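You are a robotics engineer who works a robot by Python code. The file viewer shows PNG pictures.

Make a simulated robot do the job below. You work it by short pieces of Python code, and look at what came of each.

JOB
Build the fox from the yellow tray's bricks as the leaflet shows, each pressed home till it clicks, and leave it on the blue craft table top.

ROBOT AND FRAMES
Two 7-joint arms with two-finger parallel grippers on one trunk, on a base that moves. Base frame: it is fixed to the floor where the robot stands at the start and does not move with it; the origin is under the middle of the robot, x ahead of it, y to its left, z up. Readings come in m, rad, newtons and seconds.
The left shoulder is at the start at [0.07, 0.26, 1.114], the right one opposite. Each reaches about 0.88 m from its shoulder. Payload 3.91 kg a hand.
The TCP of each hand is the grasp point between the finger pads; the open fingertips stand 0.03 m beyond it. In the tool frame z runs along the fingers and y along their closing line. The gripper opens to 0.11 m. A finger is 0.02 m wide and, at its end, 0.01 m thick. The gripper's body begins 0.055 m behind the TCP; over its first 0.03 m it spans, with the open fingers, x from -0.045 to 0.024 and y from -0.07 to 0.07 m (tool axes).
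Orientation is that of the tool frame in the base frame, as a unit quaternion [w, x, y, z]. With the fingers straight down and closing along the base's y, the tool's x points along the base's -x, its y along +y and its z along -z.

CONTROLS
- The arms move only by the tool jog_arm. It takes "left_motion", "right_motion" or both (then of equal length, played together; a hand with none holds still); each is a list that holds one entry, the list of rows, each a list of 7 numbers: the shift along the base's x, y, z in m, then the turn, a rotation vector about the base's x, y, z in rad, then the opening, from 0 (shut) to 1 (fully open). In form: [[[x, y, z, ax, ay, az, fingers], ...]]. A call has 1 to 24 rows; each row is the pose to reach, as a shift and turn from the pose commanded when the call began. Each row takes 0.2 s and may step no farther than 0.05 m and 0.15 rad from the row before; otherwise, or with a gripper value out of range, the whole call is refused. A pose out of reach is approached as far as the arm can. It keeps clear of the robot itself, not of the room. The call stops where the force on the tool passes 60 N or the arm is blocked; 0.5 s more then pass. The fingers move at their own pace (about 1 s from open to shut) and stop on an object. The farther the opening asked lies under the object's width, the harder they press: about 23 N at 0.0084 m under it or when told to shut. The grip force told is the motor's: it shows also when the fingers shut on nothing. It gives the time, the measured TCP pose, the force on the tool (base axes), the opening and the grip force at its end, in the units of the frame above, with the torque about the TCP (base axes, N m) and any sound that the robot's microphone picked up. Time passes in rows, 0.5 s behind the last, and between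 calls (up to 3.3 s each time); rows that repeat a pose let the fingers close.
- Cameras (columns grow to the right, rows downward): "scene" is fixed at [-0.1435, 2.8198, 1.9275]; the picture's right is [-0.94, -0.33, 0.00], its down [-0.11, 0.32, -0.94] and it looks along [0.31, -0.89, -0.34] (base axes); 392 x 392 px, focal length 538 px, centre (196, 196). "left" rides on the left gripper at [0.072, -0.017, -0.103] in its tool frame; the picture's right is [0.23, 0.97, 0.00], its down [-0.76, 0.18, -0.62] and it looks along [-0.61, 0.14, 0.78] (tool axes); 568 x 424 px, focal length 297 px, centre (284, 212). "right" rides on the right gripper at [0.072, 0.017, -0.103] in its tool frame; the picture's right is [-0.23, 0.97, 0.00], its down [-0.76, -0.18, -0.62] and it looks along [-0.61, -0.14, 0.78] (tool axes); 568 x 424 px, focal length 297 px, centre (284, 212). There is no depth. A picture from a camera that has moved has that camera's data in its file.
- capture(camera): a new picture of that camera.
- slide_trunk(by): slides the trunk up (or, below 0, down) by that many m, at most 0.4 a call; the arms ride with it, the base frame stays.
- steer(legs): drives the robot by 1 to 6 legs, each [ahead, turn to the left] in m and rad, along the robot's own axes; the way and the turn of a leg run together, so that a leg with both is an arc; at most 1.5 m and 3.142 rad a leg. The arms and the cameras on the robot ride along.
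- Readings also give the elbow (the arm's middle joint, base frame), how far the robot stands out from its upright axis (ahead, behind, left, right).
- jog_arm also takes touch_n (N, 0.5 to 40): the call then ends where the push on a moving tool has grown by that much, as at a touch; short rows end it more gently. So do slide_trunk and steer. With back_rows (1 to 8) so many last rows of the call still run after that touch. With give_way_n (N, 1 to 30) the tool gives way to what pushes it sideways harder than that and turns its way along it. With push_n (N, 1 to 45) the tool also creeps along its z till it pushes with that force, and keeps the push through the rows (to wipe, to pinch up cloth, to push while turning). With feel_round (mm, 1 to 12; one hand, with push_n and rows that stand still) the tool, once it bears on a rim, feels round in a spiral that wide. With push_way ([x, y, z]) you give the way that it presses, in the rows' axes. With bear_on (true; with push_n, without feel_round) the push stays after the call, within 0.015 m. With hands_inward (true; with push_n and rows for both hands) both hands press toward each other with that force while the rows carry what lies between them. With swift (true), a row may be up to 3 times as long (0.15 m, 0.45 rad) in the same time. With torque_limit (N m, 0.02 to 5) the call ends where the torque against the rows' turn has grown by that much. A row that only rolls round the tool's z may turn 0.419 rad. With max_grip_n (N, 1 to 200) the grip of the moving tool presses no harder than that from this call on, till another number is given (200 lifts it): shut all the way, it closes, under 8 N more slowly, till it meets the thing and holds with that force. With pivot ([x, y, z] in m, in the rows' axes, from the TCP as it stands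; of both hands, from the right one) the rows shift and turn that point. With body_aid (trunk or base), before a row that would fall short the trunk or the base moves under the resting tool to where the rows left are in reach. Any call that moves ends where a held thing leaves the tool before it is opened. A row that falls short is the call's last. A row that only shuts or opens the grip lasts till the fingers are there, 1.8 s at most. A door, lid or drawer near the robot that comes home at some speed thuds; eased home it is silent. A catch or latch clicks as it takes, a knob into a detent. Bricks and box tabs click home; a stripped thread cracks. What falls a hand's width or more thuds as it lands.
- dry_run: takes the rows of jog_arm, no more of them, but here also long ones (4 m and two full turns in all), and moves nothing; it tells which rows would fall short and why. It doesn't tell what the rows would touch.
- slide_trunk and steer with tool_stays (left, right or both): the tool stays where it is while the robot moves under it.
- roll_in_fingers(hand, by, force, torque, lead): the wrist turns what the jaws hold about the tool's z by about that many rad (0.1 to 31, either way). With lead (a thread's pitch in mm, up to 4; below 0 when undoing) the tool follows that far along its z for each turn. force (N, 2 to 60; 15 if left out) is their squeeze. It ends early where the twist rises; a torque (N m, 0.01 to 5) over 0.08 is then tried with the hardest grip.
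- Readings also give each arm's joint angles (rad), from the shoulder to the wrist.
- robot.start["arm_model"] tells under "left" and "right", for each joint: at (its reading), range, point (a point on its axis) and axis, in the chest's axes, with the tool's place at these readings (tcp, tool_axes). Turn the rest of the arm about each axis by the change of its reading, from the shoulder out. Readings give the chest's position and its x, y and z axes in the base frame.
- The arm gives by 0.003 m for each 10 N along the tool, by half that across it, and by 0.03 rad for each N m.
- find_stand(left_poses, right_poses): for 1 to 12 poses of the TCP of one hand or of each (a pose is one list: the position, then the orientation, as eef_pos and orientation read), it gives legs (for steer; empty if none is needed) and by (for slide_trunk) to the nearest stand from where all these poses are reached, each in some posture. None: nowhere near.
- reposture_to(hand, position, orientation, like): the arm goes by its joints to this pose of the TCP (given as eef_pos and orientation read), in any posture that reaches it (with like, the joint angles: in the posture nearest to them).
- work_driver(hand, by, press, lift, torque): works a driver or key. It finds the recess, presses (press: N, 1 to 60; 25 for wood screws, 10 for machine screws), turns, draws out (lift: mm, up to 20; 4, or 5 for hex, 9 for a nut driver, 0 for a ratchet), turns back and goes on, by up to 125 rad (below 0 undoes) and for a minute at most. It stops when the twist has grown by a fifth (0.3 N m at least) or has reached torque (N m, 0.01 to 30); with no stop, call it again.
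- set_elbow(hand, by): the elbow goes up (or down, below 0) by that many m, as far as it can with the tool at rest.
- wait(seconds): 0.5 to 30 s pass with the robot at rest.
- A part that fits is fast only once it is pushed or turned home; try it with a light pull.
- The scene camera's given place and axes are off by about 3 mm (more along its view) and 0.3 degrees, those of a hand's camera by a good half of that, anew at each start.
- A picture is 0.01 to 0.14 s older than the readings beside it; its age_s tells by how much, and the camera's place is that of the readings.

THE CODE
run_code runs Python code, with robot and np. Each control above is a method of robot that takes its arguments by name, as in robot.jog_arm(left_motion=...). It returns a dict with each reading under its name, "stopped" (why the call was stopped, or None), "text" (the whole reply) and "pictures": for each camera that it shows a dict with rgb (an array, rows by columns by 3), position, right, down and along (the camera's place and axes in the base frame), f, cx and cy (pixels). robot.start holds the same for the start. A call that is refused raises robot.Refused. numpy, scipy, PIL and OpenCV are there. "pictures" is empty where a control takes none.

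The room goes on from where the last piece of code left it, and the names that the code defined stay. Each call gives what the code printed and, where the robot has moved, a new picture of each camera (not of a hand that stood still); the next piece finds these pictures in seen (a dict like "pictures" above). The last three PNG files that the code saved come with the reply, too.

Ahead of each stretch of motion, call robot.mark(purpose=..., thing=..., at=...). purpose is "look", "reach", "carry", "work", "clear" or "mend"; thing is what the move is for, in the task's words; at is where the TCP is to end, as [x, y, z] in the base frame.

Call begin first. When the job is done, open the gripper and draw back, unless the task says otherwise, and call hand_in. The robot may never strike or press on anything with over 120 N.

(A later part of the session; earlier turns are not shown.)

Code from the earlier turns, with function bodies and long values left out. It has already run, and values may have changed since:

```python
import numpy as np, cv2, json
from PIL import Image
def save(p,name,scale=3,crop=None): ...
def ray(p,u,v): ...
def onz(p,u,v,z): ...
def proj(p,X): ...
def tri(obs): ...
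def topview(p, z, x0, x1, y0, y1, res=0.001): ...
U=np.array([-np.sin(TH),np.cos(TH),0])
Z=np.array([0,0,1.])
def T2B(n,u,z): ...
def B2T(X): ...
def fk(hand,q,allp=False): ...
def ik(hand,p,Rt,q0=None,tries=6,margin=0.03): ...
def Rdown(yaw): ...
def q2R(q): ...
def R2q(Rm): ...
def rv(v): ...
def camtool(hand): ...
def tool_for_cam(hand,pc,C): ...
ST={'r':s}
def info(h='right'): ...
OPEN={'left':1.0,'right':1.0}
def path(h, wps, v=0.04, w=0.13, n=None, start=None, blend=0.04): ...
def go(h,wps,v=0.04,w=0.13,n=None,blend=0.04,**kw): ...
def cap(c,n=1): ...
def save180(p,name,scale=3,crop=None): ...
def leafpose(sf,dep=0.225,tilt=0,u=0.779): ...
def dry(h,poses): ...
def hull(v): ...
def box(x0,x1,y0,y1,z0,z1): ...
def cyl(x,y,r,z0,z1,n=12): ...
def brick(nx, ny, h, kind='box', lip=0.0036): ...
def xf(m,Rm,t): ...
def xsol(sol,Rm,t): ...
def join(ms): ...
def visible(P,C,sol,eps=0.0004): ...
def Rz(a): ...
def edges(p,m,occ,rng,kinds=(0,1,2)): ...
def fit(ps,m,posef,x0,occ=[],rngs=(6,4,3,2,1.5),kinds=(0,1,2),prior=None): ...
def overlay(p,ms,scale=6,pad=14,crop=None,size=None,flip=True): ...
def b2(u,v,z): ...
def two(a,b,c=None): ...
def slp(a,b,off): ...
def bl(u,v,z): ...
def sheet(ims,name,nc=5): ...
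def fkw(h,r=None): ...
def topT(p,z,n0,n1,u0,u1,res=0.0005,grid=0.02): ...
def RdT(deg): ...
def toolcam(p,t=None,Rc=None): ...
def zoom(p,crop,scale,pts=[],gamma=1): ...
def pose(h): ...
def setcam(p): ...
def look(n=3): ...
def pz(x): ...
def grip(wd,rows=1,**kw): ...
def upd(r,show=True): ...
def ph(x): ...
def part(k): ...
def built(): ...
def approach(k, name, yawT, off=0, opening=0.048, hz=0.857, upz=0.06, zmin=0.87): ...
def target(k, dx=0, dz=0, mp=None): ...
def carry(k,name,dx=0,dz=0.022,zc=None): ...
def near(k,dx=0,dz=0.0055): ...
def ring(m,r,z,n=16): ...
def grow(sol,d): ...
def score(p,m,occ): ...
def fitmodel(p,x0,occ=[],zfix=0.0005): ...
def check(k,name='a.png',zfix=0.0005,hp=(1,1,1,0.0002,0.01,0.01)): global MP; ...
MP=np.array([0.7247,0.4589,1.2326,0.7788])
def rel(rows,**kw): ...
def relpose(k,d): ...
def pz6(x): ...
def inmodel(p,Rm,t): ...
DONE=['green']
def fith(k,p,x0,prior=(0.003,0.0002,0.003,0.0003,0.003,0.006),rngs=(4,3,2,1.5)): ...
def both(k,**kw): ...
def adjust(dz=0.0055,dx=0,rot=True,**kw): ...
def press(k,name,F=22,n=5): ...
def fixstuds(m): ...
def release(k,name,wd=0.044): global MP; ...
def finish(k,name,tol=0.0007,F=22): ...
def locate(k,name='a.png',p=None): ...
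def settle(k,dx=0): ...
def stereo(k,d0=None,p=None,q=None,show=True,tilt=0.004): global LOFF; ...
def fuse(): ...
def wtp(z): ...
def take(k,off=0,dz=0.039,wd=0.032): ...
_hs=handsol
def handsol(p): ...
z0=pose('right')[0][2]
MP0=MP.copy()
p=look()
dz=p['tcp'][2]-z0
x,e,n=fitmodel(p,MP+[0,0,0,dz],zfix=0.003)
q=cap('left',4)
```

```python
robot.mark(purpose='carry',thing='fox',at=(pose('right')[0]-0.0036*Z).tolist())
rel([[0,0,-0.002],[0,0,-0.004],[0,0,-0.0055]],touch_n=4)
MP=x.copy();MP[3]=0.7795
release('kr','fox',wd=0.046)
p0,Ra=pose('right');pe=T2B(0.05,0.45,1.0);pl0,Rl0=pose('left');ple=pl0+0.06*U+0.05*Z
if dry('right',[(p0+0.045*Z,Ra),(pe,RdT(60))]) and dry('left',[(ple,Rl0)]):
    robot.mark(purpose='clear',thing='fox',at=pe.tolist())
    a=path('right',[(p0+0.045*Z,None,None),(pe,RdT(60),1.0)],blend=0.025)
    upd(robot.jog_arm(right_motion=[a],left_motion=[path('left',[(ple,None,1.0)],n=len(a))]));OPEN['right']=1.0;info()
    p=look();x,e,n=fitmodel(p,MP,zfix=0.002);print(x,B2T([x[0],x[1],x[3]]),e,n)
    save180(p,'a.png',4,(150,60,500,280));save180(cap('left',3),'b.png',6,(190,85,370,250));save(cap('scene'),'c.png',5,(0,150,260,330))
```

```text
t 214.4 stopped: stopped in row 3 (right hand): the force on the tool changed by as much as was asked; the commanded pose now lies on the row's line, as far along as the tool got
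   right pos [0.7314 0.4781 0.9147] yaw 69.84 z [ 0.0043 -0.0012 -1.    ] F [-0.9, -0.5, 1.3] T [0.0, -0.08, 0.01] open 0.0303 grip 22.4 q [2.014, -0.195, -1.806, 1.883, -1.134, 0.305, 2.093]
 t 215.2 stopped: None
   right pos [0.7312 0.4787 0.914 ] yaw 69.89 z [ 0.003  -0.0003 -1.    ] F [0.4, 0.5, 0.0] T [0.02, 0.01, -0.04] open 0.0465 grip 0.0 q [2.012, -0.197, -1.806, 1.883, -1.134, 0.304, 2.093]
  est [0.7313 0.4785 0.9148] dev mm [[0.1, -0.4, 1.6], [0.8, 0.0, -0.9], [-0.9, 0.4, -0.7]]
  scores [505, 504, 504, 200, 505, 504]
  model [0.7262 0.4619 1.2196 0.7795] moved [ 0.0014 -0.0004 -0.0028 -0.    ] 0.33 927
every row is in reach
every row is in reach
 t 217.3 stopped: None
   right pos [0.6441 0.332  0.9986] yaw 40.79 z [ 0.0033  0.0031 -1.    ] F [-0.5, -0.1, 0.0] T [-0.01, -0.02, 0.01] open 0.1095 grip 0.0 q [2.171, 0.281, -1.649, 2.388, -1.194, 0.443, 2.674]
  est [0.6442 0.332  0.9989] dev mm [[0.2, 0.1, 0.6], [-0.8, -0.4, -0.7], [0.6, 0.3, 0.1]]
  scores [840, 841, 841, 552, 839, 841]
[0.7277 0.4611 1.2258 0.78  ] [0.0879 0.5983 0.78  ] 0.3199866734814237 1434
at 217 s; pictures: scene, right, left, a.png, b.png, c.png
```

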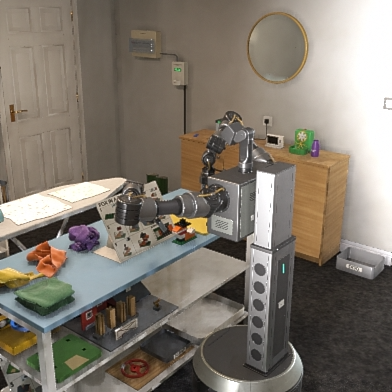

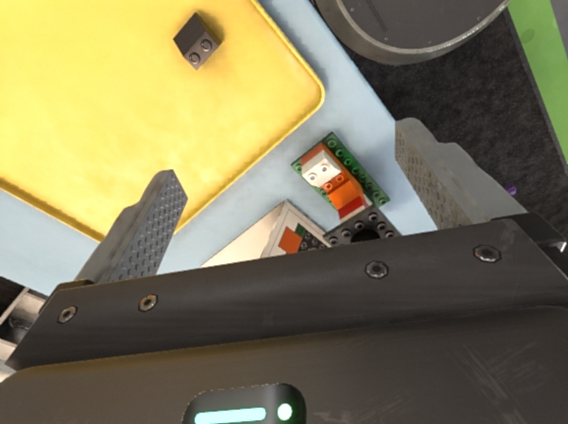

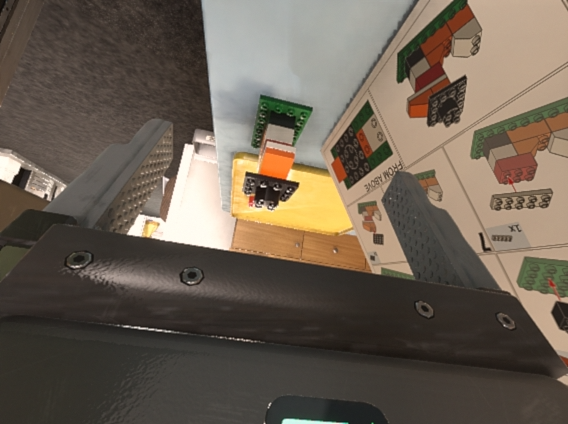

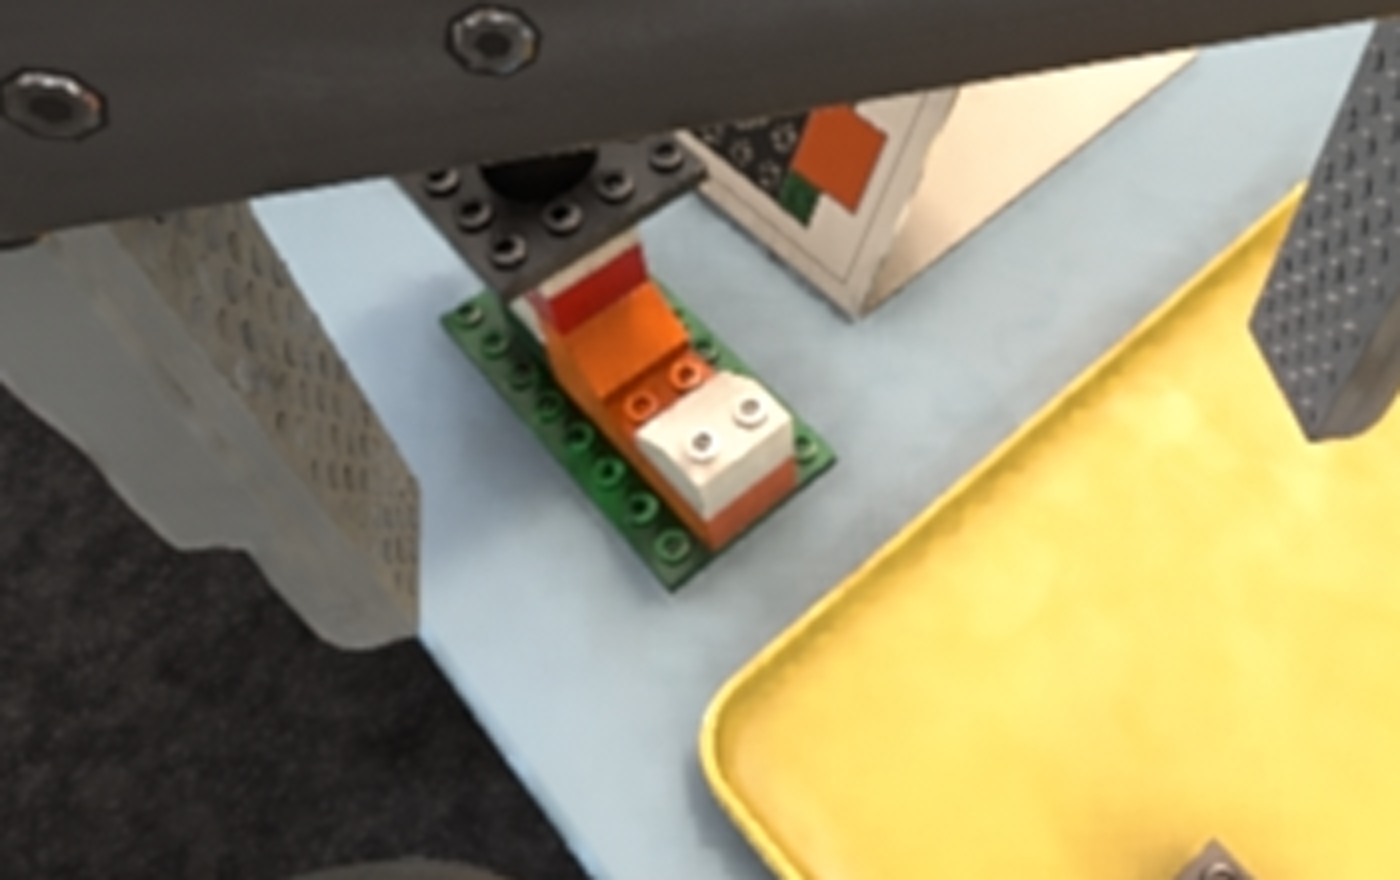

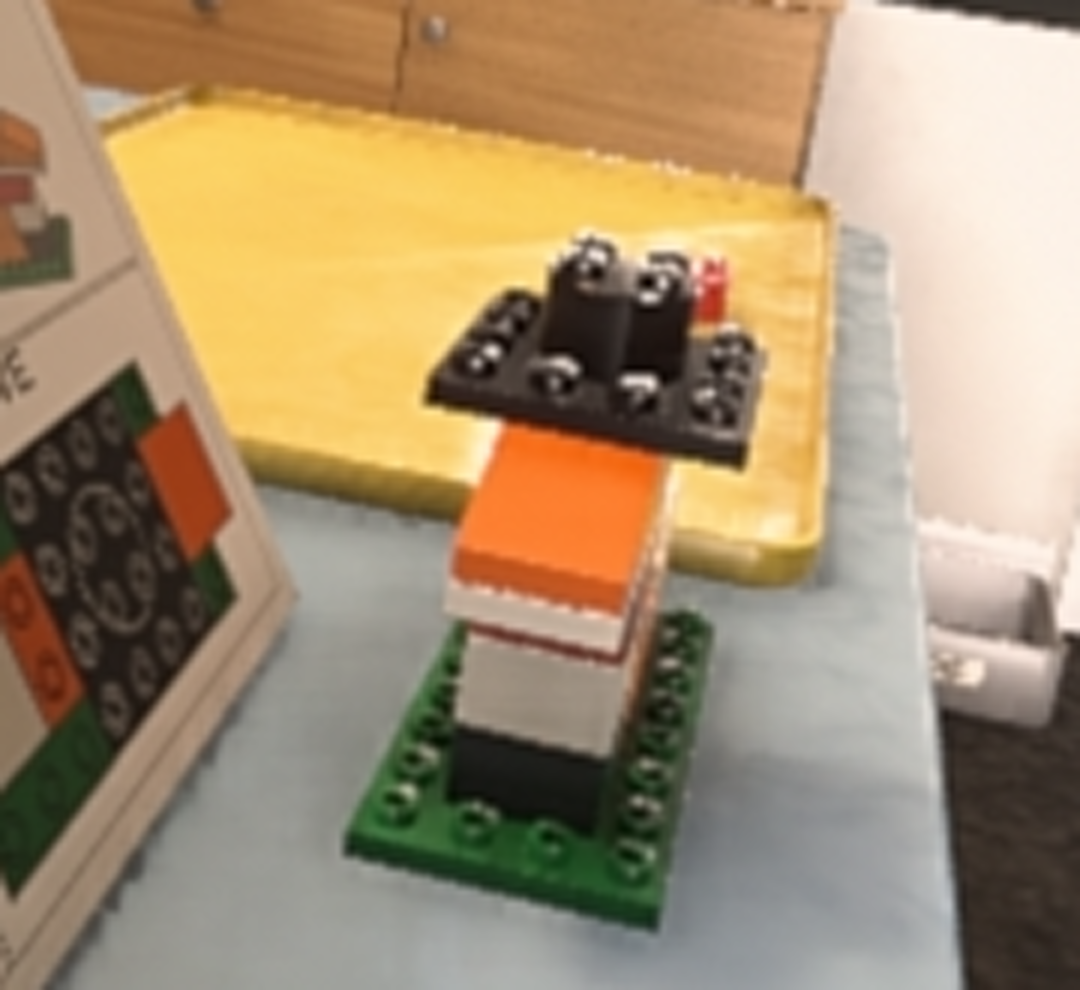

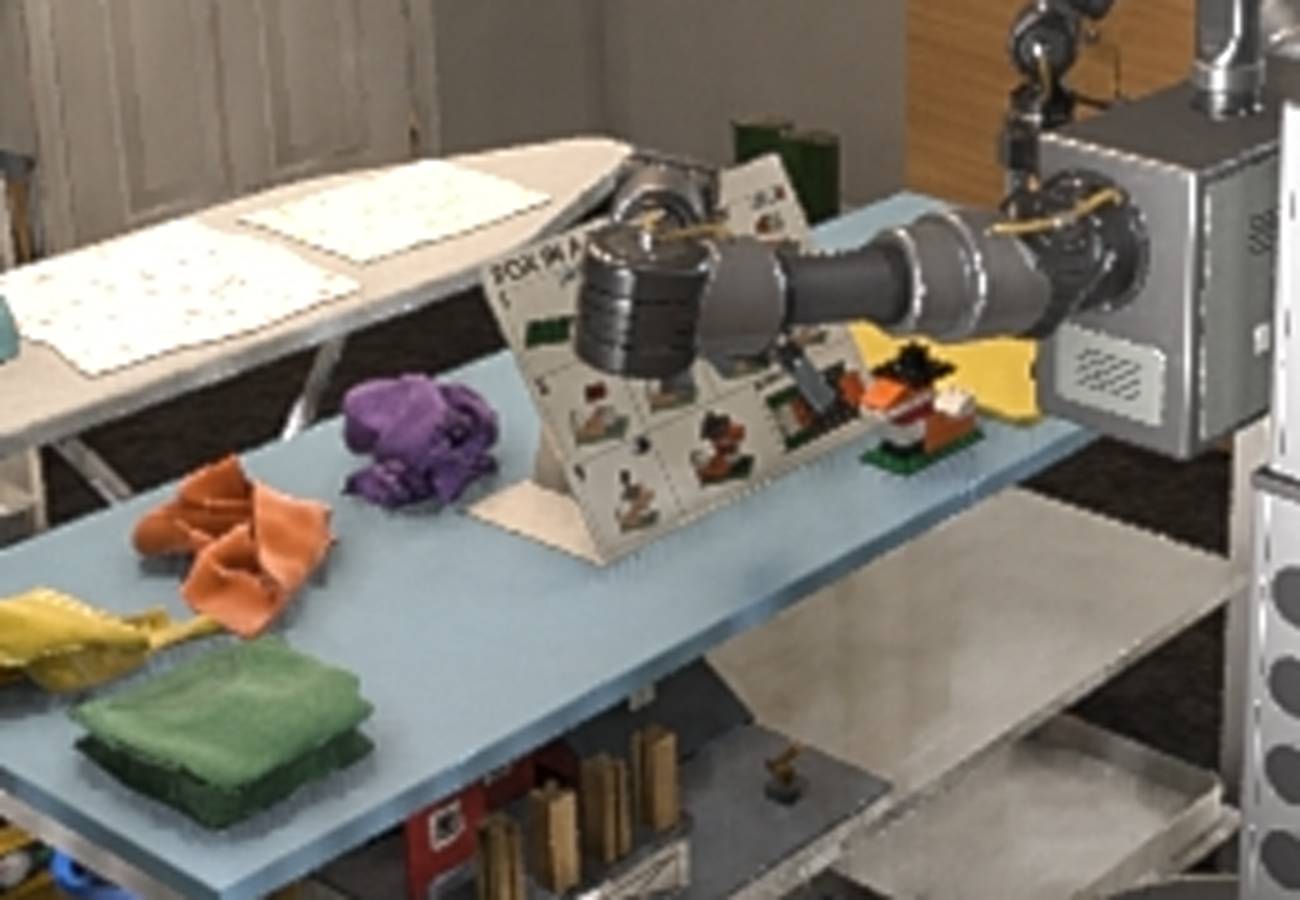

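Request:
hand_in()

```text
Handed in.
```

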